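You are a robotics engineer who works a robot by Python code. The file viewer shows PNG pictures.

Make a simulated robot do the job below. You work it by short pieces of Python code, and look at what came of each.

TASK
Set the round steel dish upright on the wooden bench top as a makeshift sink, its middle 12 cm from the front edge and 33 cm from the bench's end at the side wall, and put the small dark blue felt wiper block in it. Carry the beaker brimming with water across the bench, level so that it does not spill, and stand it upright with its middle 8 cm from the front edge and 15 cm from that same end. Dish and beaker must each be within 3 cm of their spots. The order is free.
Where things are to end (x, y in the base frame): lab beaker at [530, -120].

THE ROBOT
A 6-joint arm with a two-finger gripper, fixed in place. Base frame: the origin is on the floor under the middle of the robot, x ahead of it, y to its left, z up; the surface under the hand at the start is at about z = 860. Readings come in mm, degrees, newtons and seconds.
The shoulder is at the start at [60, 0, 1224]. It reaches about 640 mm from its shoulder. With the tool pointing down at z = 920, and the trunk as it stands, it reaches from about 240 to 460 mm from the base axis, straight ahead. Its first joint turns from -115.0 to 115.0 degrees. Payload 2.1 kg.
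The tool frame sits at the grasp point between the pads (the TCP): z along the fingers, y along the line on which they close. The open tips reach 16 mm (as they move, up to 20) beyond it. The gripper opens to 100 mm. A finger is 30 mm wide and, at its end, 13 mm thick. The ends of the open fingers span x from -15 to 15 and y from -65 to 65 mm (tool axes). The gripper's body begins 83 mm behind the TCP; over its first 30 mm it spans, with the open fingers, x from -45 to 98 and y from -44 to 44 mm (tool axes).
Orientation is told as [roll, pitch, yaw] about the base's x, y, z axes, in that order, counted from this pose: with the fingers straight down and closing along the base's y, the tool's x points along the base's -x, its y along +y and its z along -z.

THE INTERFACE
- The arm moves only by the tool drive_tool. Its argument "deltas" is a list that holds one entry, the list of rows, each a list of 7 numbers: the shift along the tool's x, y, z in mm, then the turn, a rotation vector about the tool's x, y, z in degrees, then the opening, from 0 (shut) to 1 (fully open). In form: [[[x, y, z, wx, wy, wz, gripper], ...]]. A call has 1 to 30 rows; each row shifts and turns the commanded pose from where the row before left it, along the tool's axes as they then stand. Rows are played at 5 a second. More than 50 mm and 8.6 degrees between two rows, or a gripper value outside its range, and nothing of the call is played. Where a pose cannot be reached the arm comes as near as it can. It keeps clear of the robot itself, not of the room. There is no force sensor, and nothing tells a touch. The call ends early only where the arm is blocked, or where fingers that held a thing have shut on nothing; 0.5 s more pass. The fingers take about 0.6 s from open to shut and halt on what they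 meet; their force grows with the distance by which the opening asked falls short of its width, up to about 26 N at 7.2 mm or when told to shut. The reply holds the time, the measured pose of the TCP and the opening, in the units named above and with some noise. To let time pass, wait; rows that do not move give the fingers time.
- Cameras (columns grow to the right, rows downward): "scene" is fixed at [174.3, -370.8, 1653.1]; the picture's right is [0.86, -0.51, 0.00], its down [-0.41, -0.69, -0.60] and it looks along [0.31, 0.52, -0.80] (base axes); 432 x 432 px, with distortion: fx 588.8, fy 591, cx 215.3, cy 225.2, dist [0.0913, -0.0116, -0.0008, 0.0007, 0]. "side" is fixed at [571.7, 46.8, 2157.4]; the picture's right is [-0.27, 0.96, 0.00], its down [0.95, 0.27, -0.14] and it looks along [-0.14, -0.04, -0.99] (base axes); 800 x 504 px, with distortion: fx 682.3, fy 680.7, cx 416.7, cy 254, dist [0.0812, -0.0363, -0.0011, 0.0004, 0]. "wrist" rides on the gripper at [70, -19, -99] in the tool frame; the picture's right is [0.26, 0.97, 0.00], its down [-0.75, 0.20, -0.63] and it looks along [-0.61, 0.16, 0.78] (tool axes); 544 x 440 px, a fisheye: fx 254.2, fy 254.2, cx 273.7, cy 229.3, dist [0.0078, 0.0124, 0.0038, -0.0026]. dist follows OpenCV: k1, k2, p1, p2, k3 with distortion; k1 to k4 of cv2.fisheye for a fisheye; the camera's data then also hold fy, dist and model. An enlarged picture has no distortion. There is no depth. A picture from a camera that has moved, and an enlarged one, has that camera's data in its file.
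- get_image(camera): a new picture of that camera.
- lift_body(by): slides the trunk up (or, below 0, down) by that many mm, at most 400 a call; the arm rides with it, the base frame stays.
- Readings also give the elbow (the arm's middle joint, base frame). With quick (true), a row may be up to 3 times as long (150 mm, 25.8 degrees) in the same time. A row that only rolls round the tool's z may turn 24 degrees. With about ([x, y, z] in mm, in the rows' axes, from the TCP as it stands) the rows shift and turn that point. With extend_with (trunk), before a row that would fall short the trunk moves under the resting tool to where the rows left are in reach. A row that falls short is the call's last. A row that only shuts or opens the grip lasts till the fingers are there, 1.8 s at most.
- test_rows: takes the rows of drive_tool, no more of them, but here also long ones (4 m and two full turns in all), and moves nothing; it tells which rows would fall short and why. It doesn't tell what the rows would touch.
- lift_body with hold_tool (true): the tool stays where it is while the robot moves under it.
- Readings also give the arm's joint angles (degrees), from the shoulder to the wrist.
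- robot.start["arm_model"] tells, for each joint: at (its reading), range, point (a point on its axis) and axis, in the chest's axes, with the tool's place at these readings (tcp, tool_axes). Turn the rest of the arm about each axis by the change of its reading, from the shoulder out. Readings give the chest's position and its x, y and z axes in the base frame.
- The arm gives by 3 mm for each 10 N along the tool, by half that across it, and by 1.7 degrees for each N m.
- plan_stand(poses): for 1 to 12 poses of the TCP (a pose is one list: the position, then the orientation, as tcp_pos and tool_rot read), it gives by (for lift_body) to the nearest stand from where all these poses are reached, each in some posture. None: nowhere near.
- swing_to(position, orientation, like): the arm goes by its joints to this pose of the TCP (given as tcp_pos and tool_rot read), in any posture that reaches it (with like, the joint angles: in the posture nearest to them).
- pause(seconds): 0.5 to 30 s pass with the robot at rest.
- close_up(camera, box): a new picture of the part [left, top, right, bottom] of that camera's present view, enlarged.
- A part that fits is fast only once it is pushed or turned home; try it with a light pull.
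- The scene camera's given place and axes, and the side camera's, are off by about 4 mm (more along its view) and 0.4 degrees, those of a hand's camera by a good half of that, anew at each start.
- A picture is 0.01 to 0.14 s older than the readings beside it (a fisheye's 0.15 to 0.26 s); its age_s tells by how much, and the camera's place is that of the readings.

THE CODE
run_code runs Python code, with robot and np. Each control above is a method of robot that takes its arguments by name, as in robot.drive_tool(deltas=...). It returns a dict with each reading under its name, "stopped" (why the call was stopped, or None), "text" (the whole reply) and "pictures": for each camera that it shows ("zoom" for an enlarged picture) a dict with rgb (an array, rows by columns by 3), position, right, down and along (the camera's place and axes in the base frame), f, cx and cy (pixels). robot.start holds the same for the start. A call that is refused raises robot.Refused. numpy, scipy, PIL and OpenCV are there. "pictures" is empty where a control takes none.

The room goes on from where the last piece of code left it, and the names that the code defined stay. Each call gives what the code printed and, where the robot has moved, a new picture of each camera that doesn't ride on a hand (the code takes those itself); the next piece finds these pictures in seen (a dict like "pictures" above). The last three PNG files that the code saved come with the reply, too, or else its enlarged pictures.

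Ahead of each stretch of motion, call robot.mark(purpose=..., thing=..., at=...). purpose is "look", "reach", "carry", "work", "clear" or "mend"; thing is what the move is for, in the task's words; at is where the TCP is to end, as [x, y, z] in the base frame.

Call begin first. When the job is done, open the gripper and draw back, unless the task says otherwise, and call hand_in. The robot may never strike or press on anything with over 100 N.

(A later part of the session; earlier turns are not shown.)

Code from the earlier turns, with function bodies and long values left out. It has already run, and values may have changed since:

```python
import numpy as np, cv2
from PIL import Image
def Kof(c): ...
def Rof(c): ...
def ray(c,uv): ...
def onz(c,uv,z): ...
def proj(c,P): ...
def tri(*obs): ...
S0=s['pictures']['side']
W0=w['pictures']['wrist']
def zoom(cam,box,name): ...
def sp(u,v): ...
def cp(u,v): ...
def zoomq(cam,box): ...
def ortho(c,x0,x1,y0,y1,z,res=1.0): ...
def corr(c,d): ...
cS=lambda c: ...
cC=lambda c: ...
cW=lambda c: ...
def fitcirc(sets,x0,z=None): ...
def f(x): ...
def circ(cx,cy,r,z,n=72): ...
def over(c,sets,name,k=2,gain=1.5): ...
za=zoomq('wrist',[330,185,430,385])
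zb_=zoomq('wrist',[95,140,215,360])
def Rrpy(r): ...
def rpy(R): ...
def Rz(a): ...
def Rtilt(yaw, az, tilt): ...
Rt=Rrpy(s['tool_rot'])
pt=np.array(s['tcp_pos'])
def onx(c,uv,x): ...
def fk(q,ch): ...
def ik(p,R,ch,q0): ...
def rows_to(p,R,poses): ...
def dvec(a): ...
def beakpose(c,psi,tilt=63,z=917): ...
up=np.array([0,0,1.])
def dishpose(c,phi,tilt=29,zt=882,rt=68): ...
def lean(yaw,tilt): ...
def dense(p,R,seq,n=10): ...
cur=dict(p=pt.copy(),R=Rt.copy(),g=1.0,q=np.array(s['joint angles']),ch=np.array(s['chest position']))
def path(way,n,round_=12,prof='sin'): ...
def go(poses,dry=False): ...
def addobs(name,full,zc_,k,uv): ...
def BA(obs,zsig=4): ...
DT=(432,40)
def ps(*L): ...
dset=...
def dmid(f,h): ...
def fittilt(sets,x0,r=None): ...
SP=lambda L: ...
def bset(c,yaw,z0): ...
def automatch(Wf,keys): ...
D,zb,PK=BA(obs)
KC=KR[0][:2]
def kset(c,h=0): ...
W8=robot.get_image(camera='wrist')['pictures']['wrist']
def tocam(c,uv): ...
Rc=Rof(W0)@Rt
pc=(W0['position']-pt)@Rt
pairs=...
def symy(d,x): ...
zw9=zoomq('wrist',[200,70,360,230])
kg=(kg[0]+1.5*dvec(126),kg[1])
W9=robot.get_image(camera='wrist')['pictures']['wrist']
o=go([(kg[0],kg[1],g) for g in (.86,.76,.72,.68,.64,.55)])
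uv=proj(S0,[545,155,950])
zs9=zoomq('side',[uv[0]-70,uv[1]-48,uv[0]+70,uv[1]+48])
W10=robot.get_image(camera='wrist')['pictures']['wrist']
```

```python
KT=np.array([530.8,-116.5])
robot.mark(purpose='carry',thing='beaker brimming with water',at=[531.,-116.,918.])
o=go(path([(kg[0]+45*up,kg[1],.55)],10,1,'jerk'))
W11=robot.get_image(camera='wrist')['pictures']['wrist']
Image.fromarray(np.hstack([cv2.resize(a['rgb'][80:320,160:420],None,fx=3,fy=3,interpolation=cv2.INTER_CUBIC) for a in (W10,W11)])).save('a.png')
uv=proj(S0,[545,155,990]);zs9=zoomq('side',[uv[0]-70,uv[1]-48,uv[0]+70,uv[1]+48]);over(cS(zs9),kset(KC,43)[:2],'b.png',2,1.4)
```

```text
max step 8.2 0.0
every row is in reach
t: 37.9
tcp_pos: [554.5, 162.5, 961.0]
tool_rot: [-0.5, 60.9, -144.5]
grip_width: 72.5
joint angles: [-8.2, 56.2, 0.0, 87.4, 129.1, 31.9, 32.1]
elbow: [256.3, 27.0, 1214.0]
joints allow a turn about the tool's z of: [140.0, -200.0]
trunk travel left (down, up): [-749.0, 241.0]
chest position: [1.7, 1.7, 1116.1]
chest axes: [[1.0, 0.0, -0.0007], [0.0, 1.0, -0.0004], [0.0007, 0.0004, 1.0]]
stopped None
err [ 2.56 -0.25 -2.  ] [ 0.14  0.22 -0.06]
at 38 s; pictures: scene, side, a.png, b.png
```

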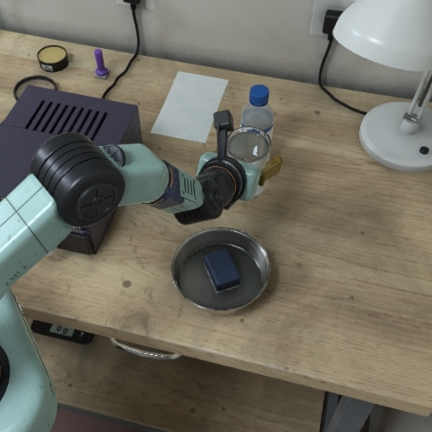

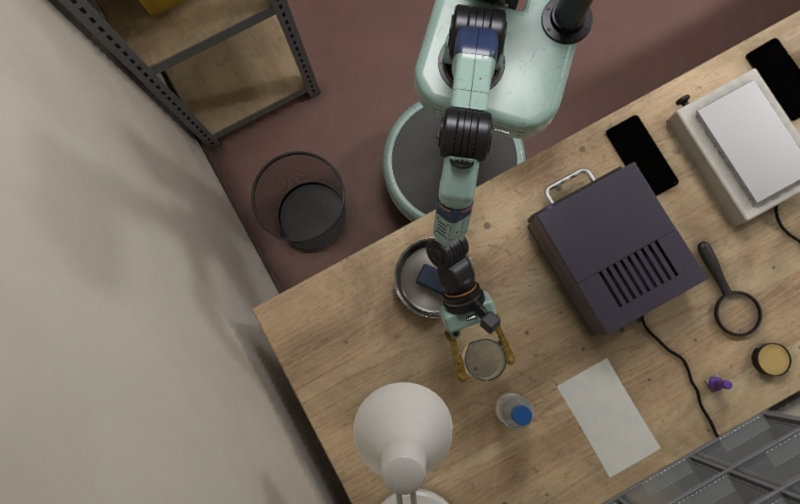

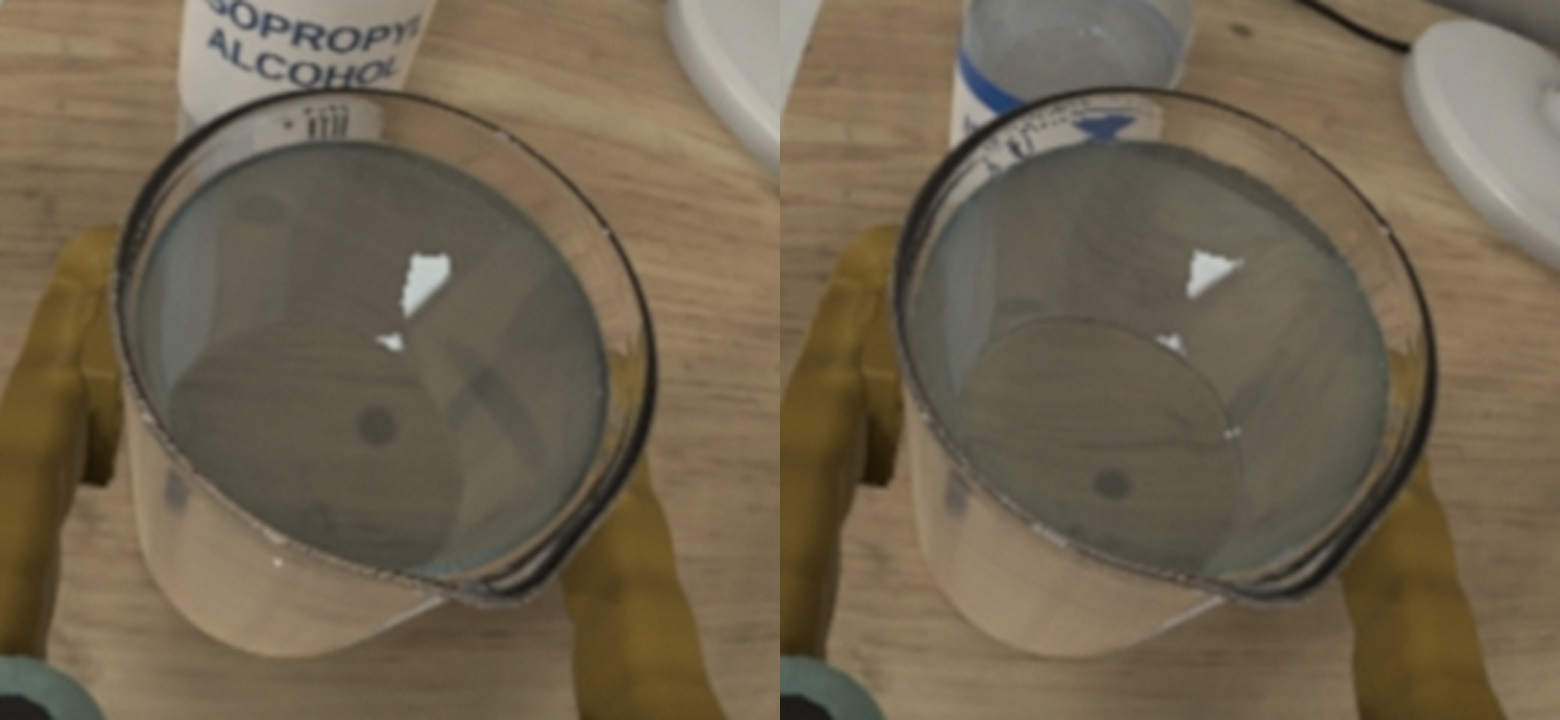

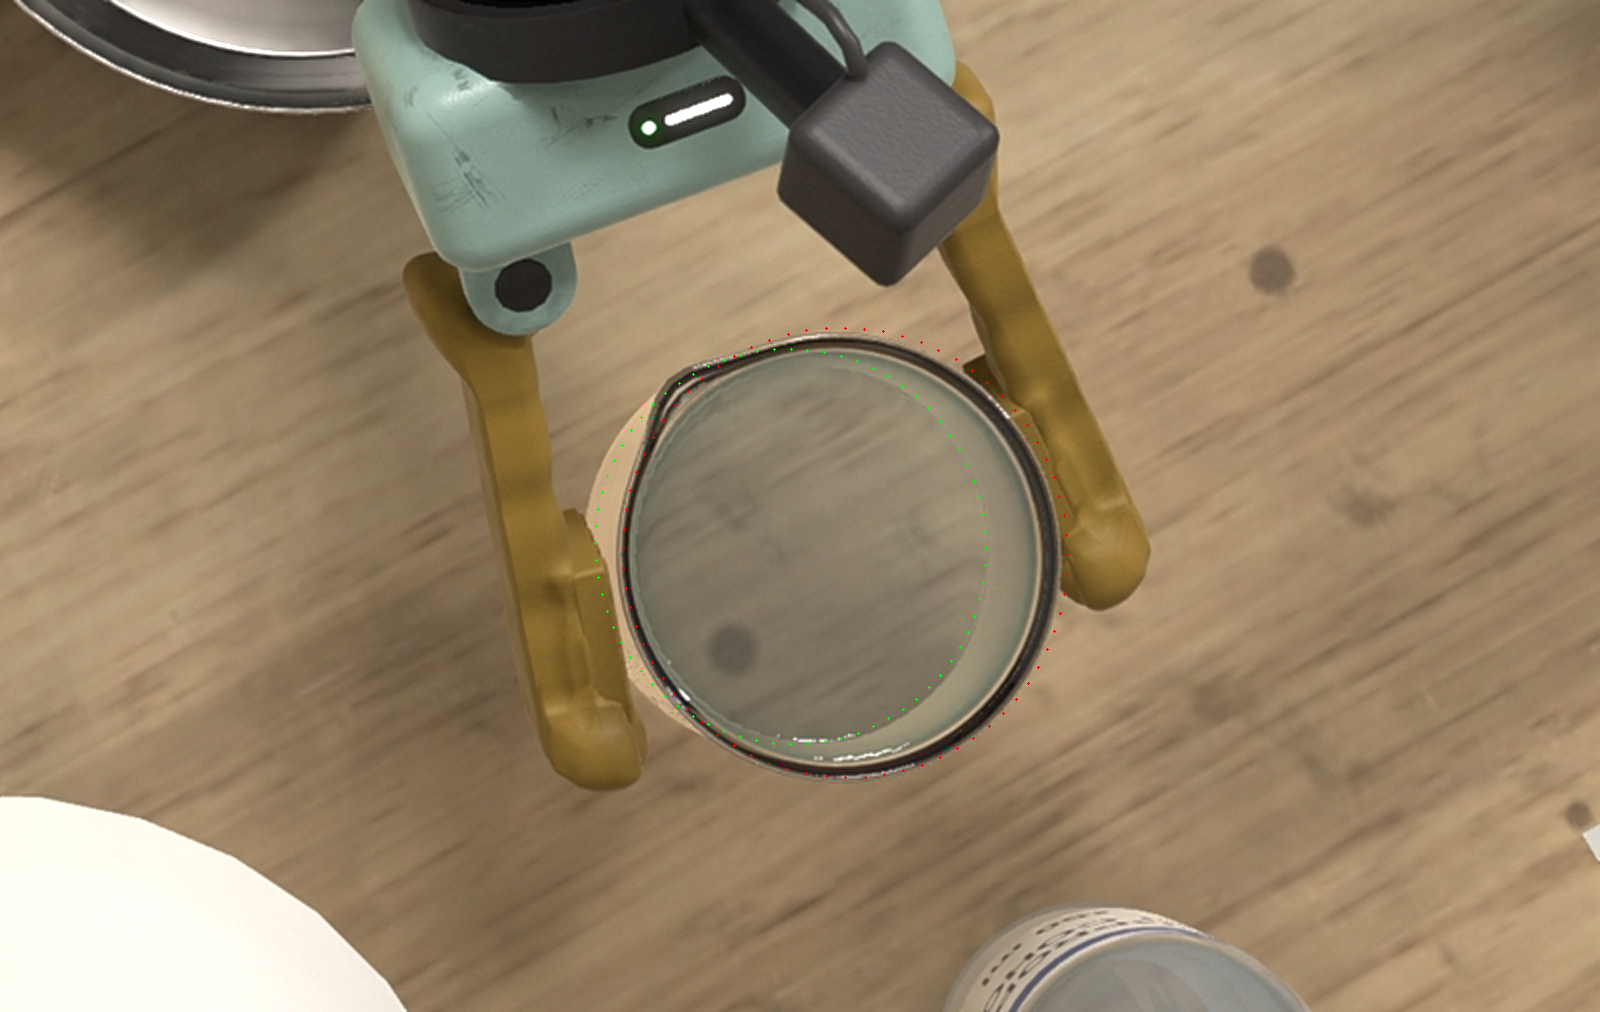

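```python
a0=cur['p'].copy();a1=np.array([*(KT+[-1.5,.5]),918.]);n=30;L=[]
for i in range(1,n+1):
    t=i/n;u=t-np.sin(2*np.pi*t)/(2*np.pi)
    w_=np.clip((t-.6)/.4,0,1);h=45-33*(3*w_**2-2*w_**3)
    p=a0*(1-u)+a1*u+np.array([22*np.sin(np.pi*u),0,0]);p[2]=918+h
    L.append((p,beakpose((0,0),36-26*u,61)[1],.55))
o=go(L)
W12=robot.get_image(camera='wrist')['pictures']['wrist']
Image.fromarray(np.hstack([cv2.resize(a['rgb'][80:320,160:420],None,fx=3,fy=3,interpolation=cv2.INTER_CUBIC) for a in (W10,W12)])).save('a.png')
uv=proj(S0,[*KT,960]);zs9=zoomq('side',[uv[0]-70,uv[1]-48,uv[0]+70,uv[1]+48]);over(cS(zs9),kset(KT,11)[:2],'b.png',2,1.4)
```

```text
max step 18.6 1.7
every row is in reach
t: 44.6
tcp_pos: [531.1, -116.4, 926.9]
tool_rot: [-0.7, 60.7, -170.4]
grip_width: 72.5
joint angles: [28.2, 59.2, 0.0, 94.6, 126.1, 42.3, 24.5]
elbow: [239.0, -95.6, 1201.3]
joints allow a turn about the tool's z of: [150.0, -190.0]
trunk travel left (down, up): [-749.0, 241.0]
chest position: [1.6, 1.3, 1116.1]
chest axes: [[1.0, 0.0, -0.0006], [0.0, 1.0, 0.0], [0.0006, 0.0, 1.0]]
stopped None
err [ 1.8 -0.4 -3.1] [0.28 0.35 0.21]
at 45 s; pictures: scene, side, a.png, b.png
```

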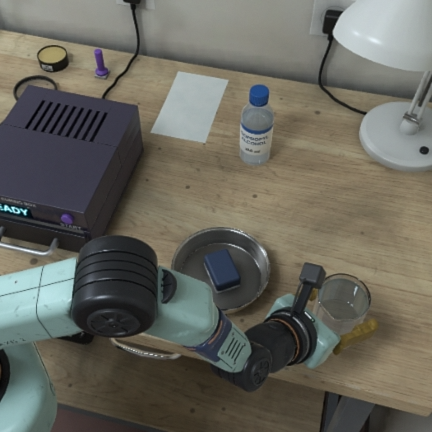

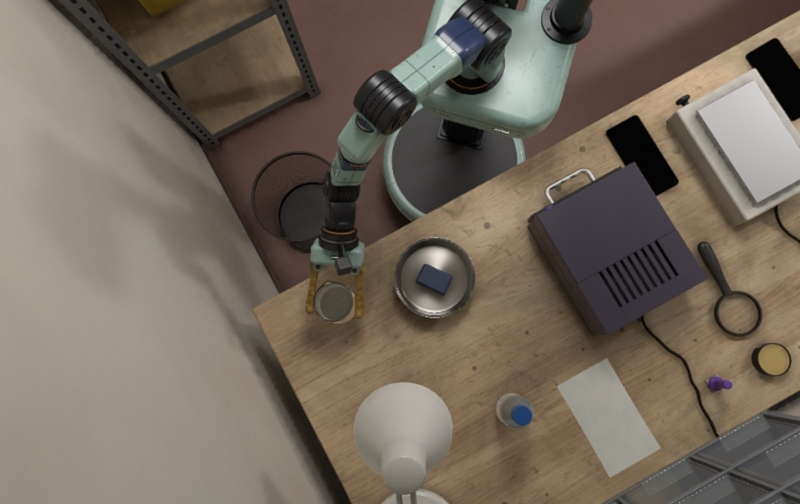

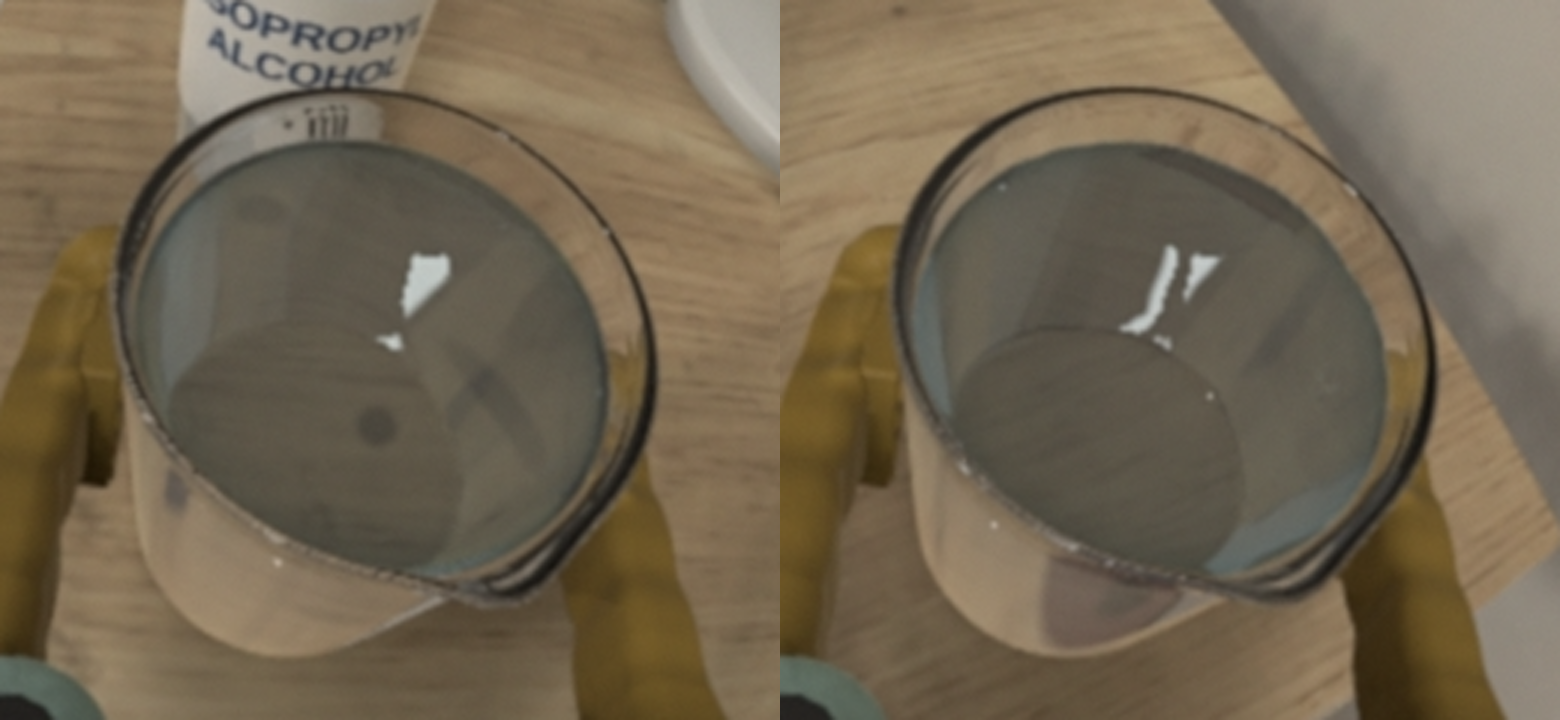

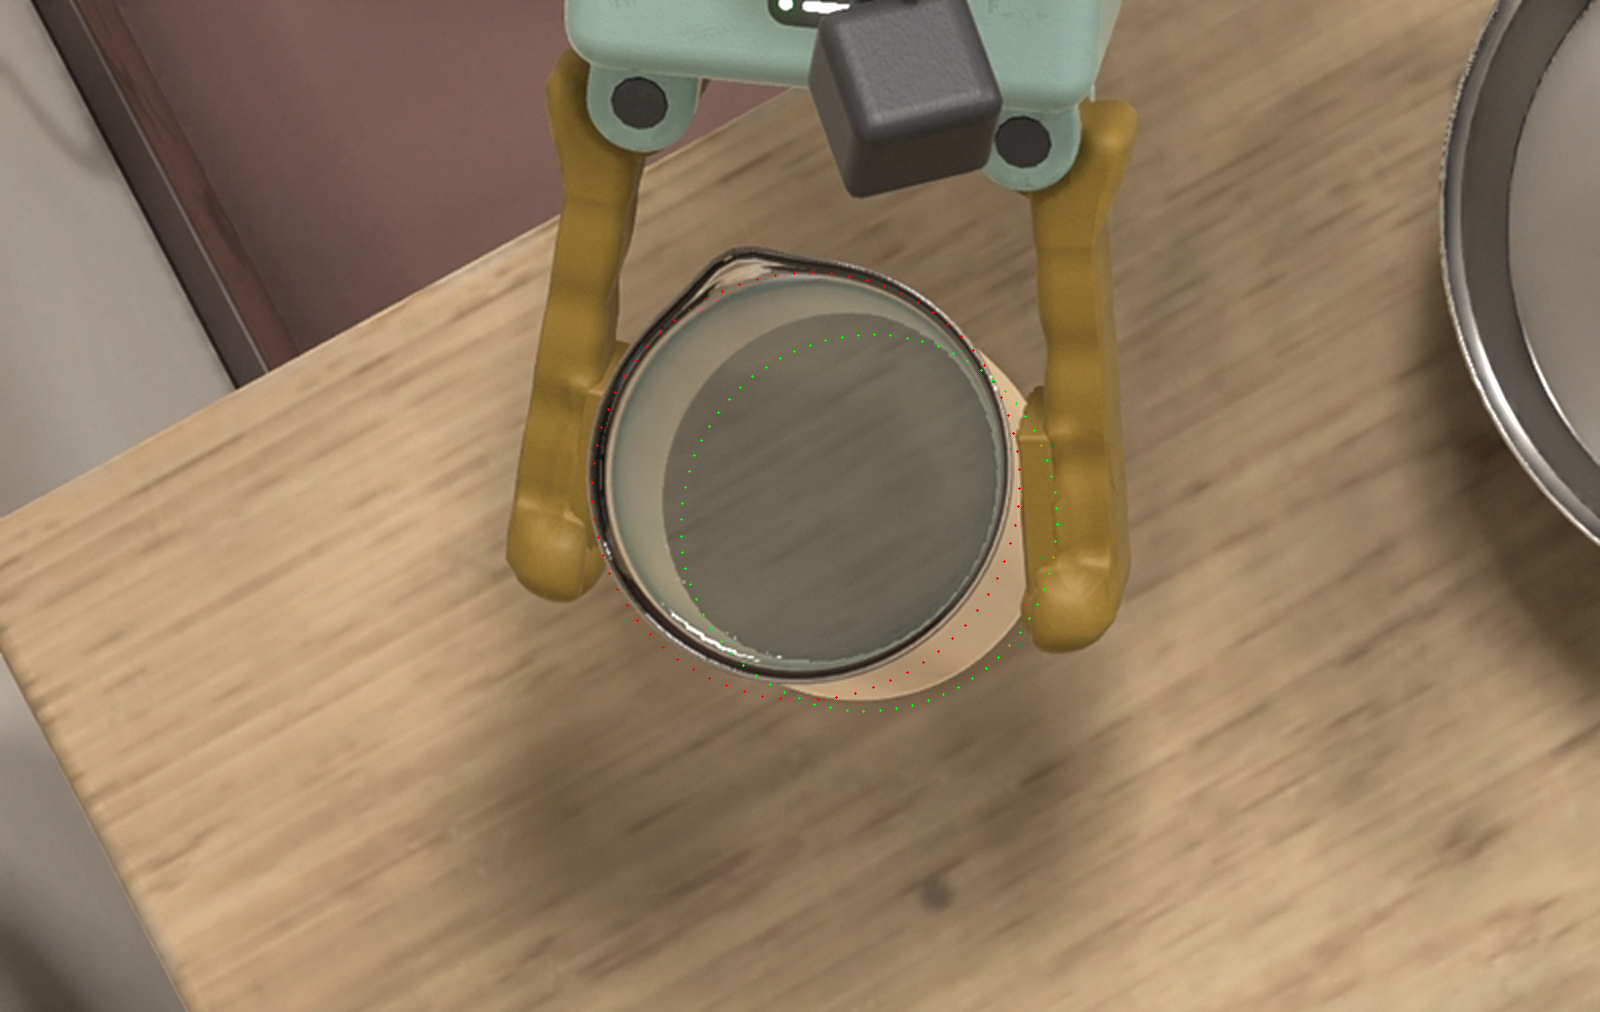

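```python
pk=cur['p']+np.array([1.5,1.5,-12.])
o=go(path([(pk,cur['R'],.55)],8,1,'jerk'))
W13=robot.get_image(camera='wrist')['pictures']['wrist']
Image.fromarray(np.hstack([cv2.resize(a['rgb'][80:320,160:420],None,fx=3,fy=3,interpolation=cv2.INTER_CUBIC) for a in (W12,W13)])).save('a.png')
z=zoomq('scene',[285,255,390,360]);over(cC(z),kset(KT)[:2],'b.png',2,1.4)
```

```text
max step 2.7 0.0
every row is in reach
t: 46.5
tcp_pos: [531.5, -116.3, 915.4]
tool_rot: [-0.6, 61.0, -170.4]
grip_width: 72.5
joint angles: [28.0, 61.7, 0.0, 93.0, 127.4, 42.9, 23.1]
elbow: [243.7, -97.9, 1194.0]
joints allow a turn about the tool's z of: [150.0, -190.0]
trunk travel left (down, up): [-749.0, 241.0]
chest position: [0.9, 0.2, 1115.1]
chest axes: [[1.0, 0.0, -0.0001], [0.0, 1.0, 0.0001], [0.0001, -0.0001, 1.0]]
stopped None
err [ 0.7 -1.8 -2.6] [0.29 0.05 0.12]
at 47 s; pictures: scene, side, a.png, b.png
```

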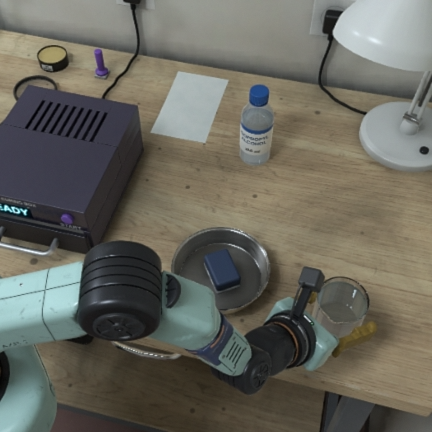

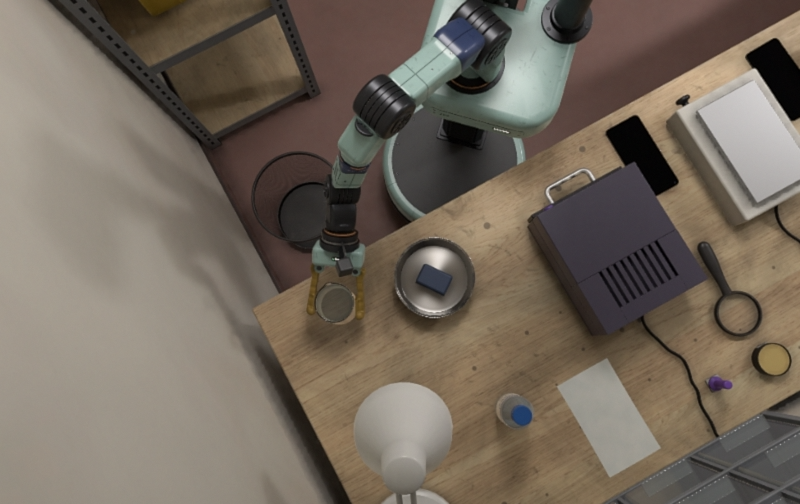

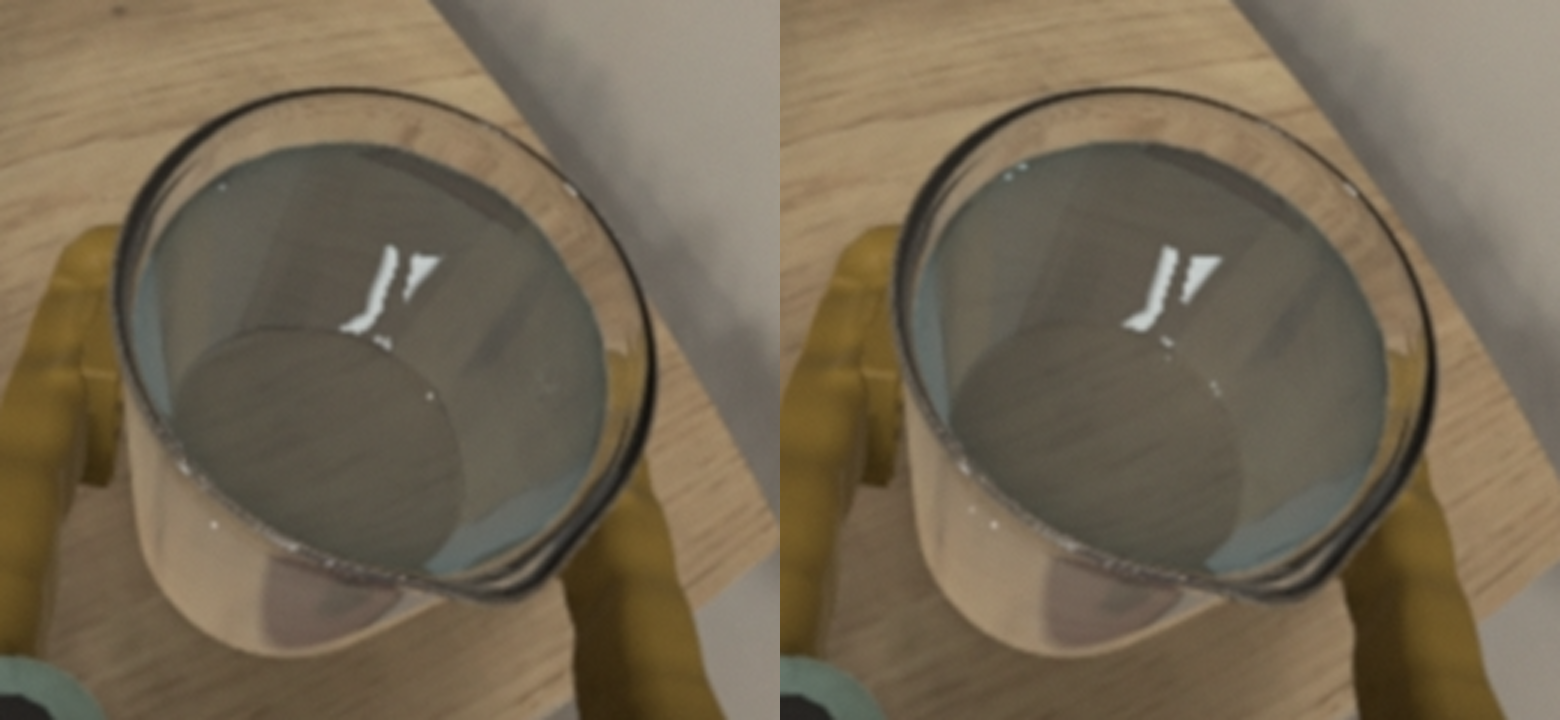

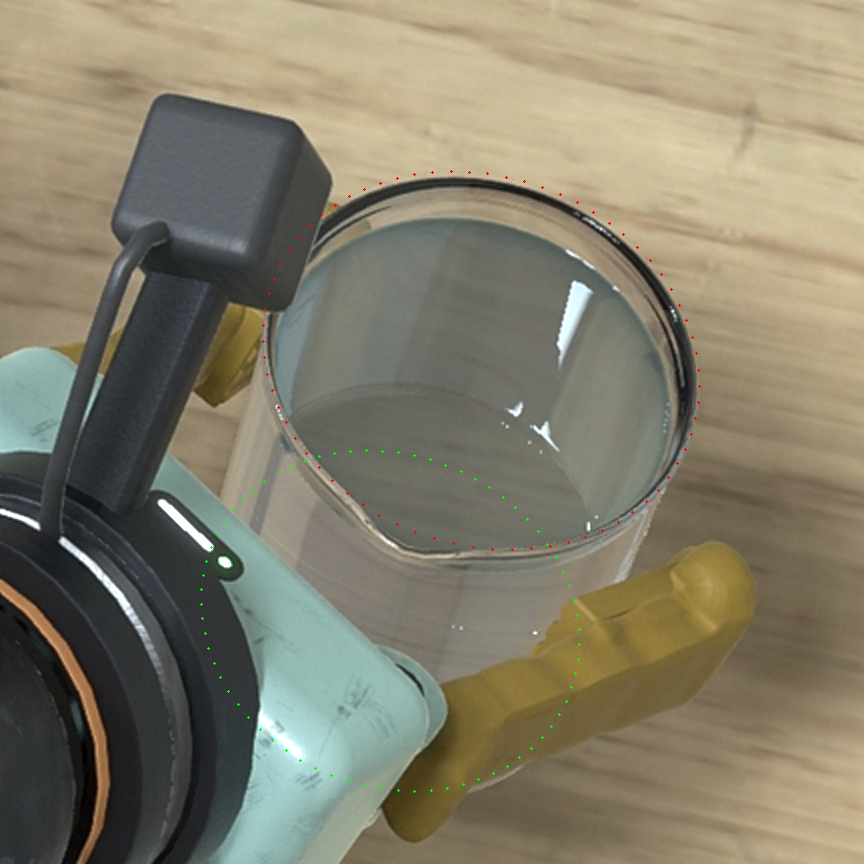

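```python
p0=cur['p'].copy();R_=cur['R']
p1=p0-85*R_[:,2];p2=p0-120*R_[:,2]+35*up
robot.mark(purpose='clear',thing='beaker brimming with water',at=[float(x) for x in p2.round(0)])
o=go([(p0,R_,g) for g in (.68,.75,.86,1.)])
if o['grip_width']>95: o=go(path([(p1,R_,1.),(p2,R_,1.)],11,10))
uv=proj(S0,[490,-70,880]);zf=zoomq('side',[uv[0]-130,uv[1]-85,uv[0]+130,uv[1]+80]);over(cS(zf),kset(KT)[:1]+dset(DT)[:1],'a.png',2,1.4)
zg=zoomq('scene',[160,170,390,400]);over(cC(zg),kset(KT)+dset(DT)[:1],'b.png',3,1.3)
```

```text
max step 0.0 0.0
every row is in reach
t: 47.8
tcp_pos: [531.5, -114.2, 914.2]
tool_rot: [-0.5, 60.9, -170.7]
grip_width: 99.9
joint angles: [27.7, 61.9, 0.0, 93.4, 128.8, 43.0, 22.2]
elbow: [240.6, -94.5, 1192.0]
joints allow a turn about the tool's z of: [150.0, -190.0]
trunk travel left (down, up): [-749.0, 241.0]
chest position: [0.9, 0.4, 1115.0]
chest axes: [[1.0, 0.0002, -0.0001], [-0.0002, 1.0, -0.0002], [0.0001, 0.0002, 1.0]]
stopped None
err [ 0.7  0.3 -3.8] [ 0.22  0.14 -0.26]
max step 20.3 0.0
every row is in reach
t: 50.3
tcp_pos: [428.6, -133.5, 1009.1]
tool_rot: [-0.5, 60.8, -170.7]
grip_width: 99.9
joint angles: [42.8, 30.5, 0.0, 126.1, 112.9, 48.9, 25.0]
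elbow: [160.1, -93.1, 1288.9]
joints allow a turn about the tool's z of: [140.0, -190.0]
trunk travel left (down, up): [-749.0, 241.0]
chest position: [0.8, 0.3, 1115.0]
chest axes: [[1.0, 0.0, 0.0], [0.0, 1.0, -0.0001], [0.0, 0.0001, 1.0]]
stopped None
err [ 1.16 -0.77 -2.08] [ 0.21  0.24 -0.26]
at 50 s; pictures: scene, side, a.png, b.png
```

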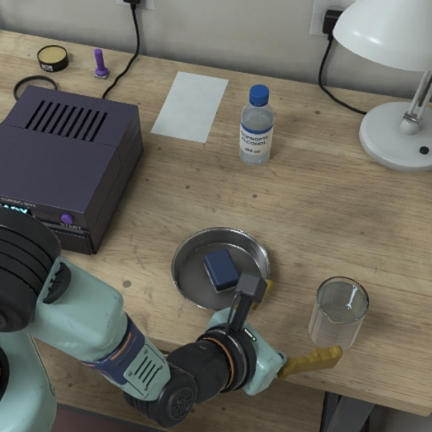

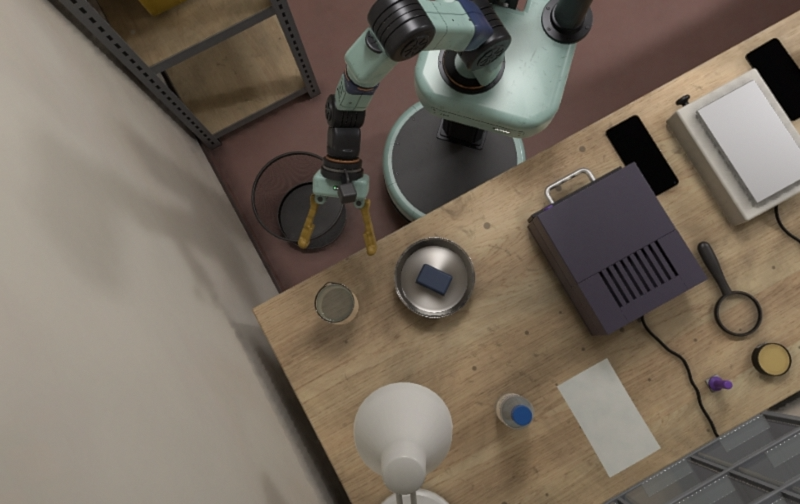

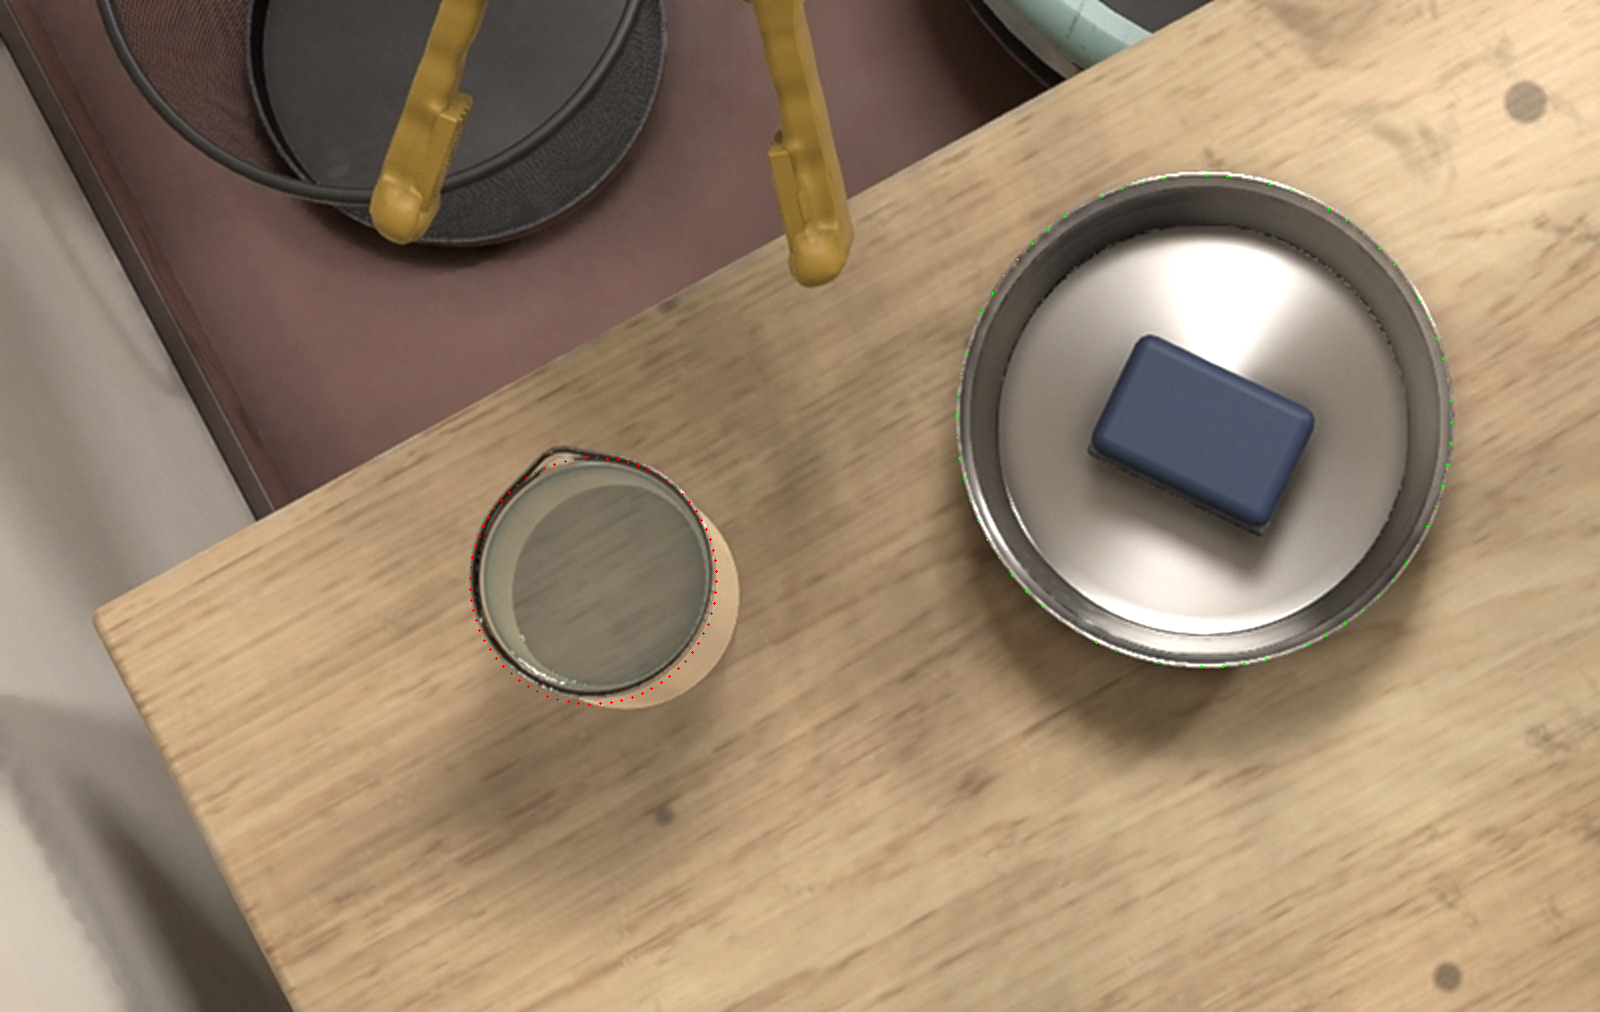

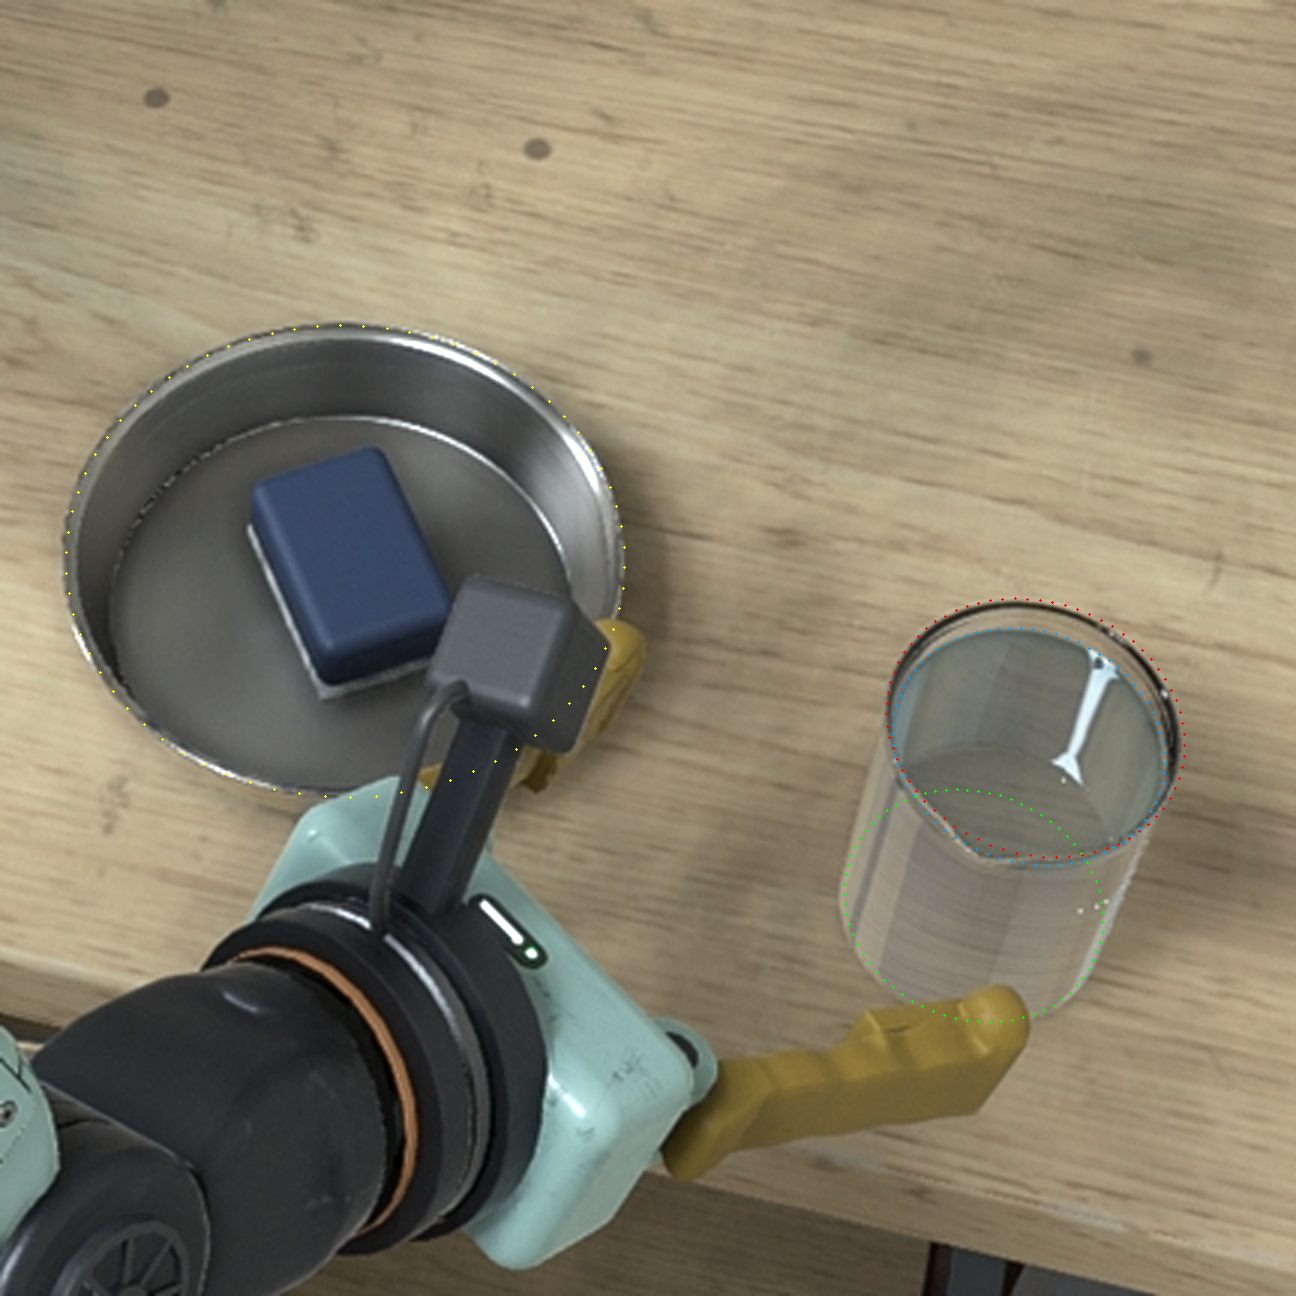

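```python
c=cS(zf)
F=onz(c,SP([(256,522),(700,282),(1213,0)]),zb)[:,:2];E=onz(c,SP([(97,632),(293,1010)]),zb)[:,:2]
ub=F[-1]-F[0];ub/=np.linalg.norm(ub);vb=np.array([ub[1],-ub[0]])
kb=fitcirc([(c,SP([(471,575),(716,575),(593,697),(680,489),(507,661),(680,661)]))],[530,-116,35],953)[0]
db=fitcirc([(c,SP([(956,419),(1453,419),(1205,171),(1205,668)]))],[432,40,75],899.7)[0]
for n_,x in (('beaker',kb),('dish',db)):print(n_,x,'from front',(x[:2]@vb-(F@vb).mean()).round(1),'from end',(x[:2]@ub-(E@ub).mean()).round(1))
Sf=robot.get_image(camera='side')['pictures']['side']
Image.fromarray(np.clip(np.abs(Sf['rgb'].astype(int)-S0['rgb']).max(2)*4,0,255).astype(np.uint8)).save('a.png')
```

```text
beaker [ 529.4  -116.65   35.1 ] from front 76.8 from end 149.9
dish [431.64  40.18  75.37] from front 118.0 from end 330.0
at 50 s; pictures: a.png
```

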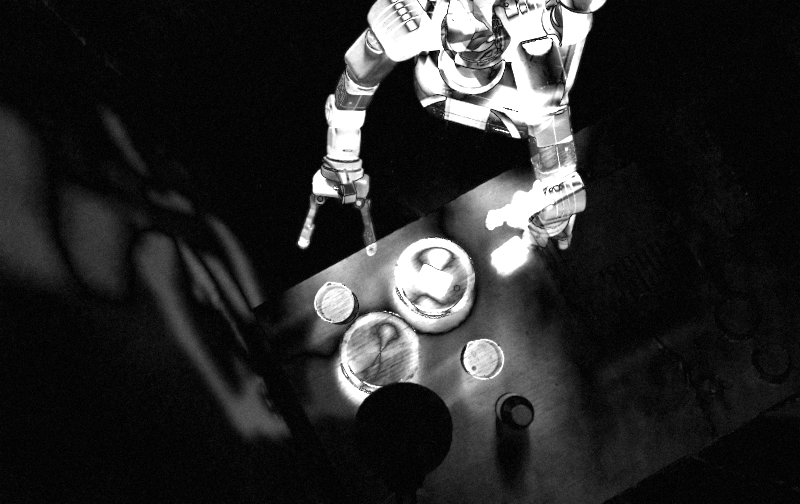

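Request:
hand_in()

```text
Handed in.
```

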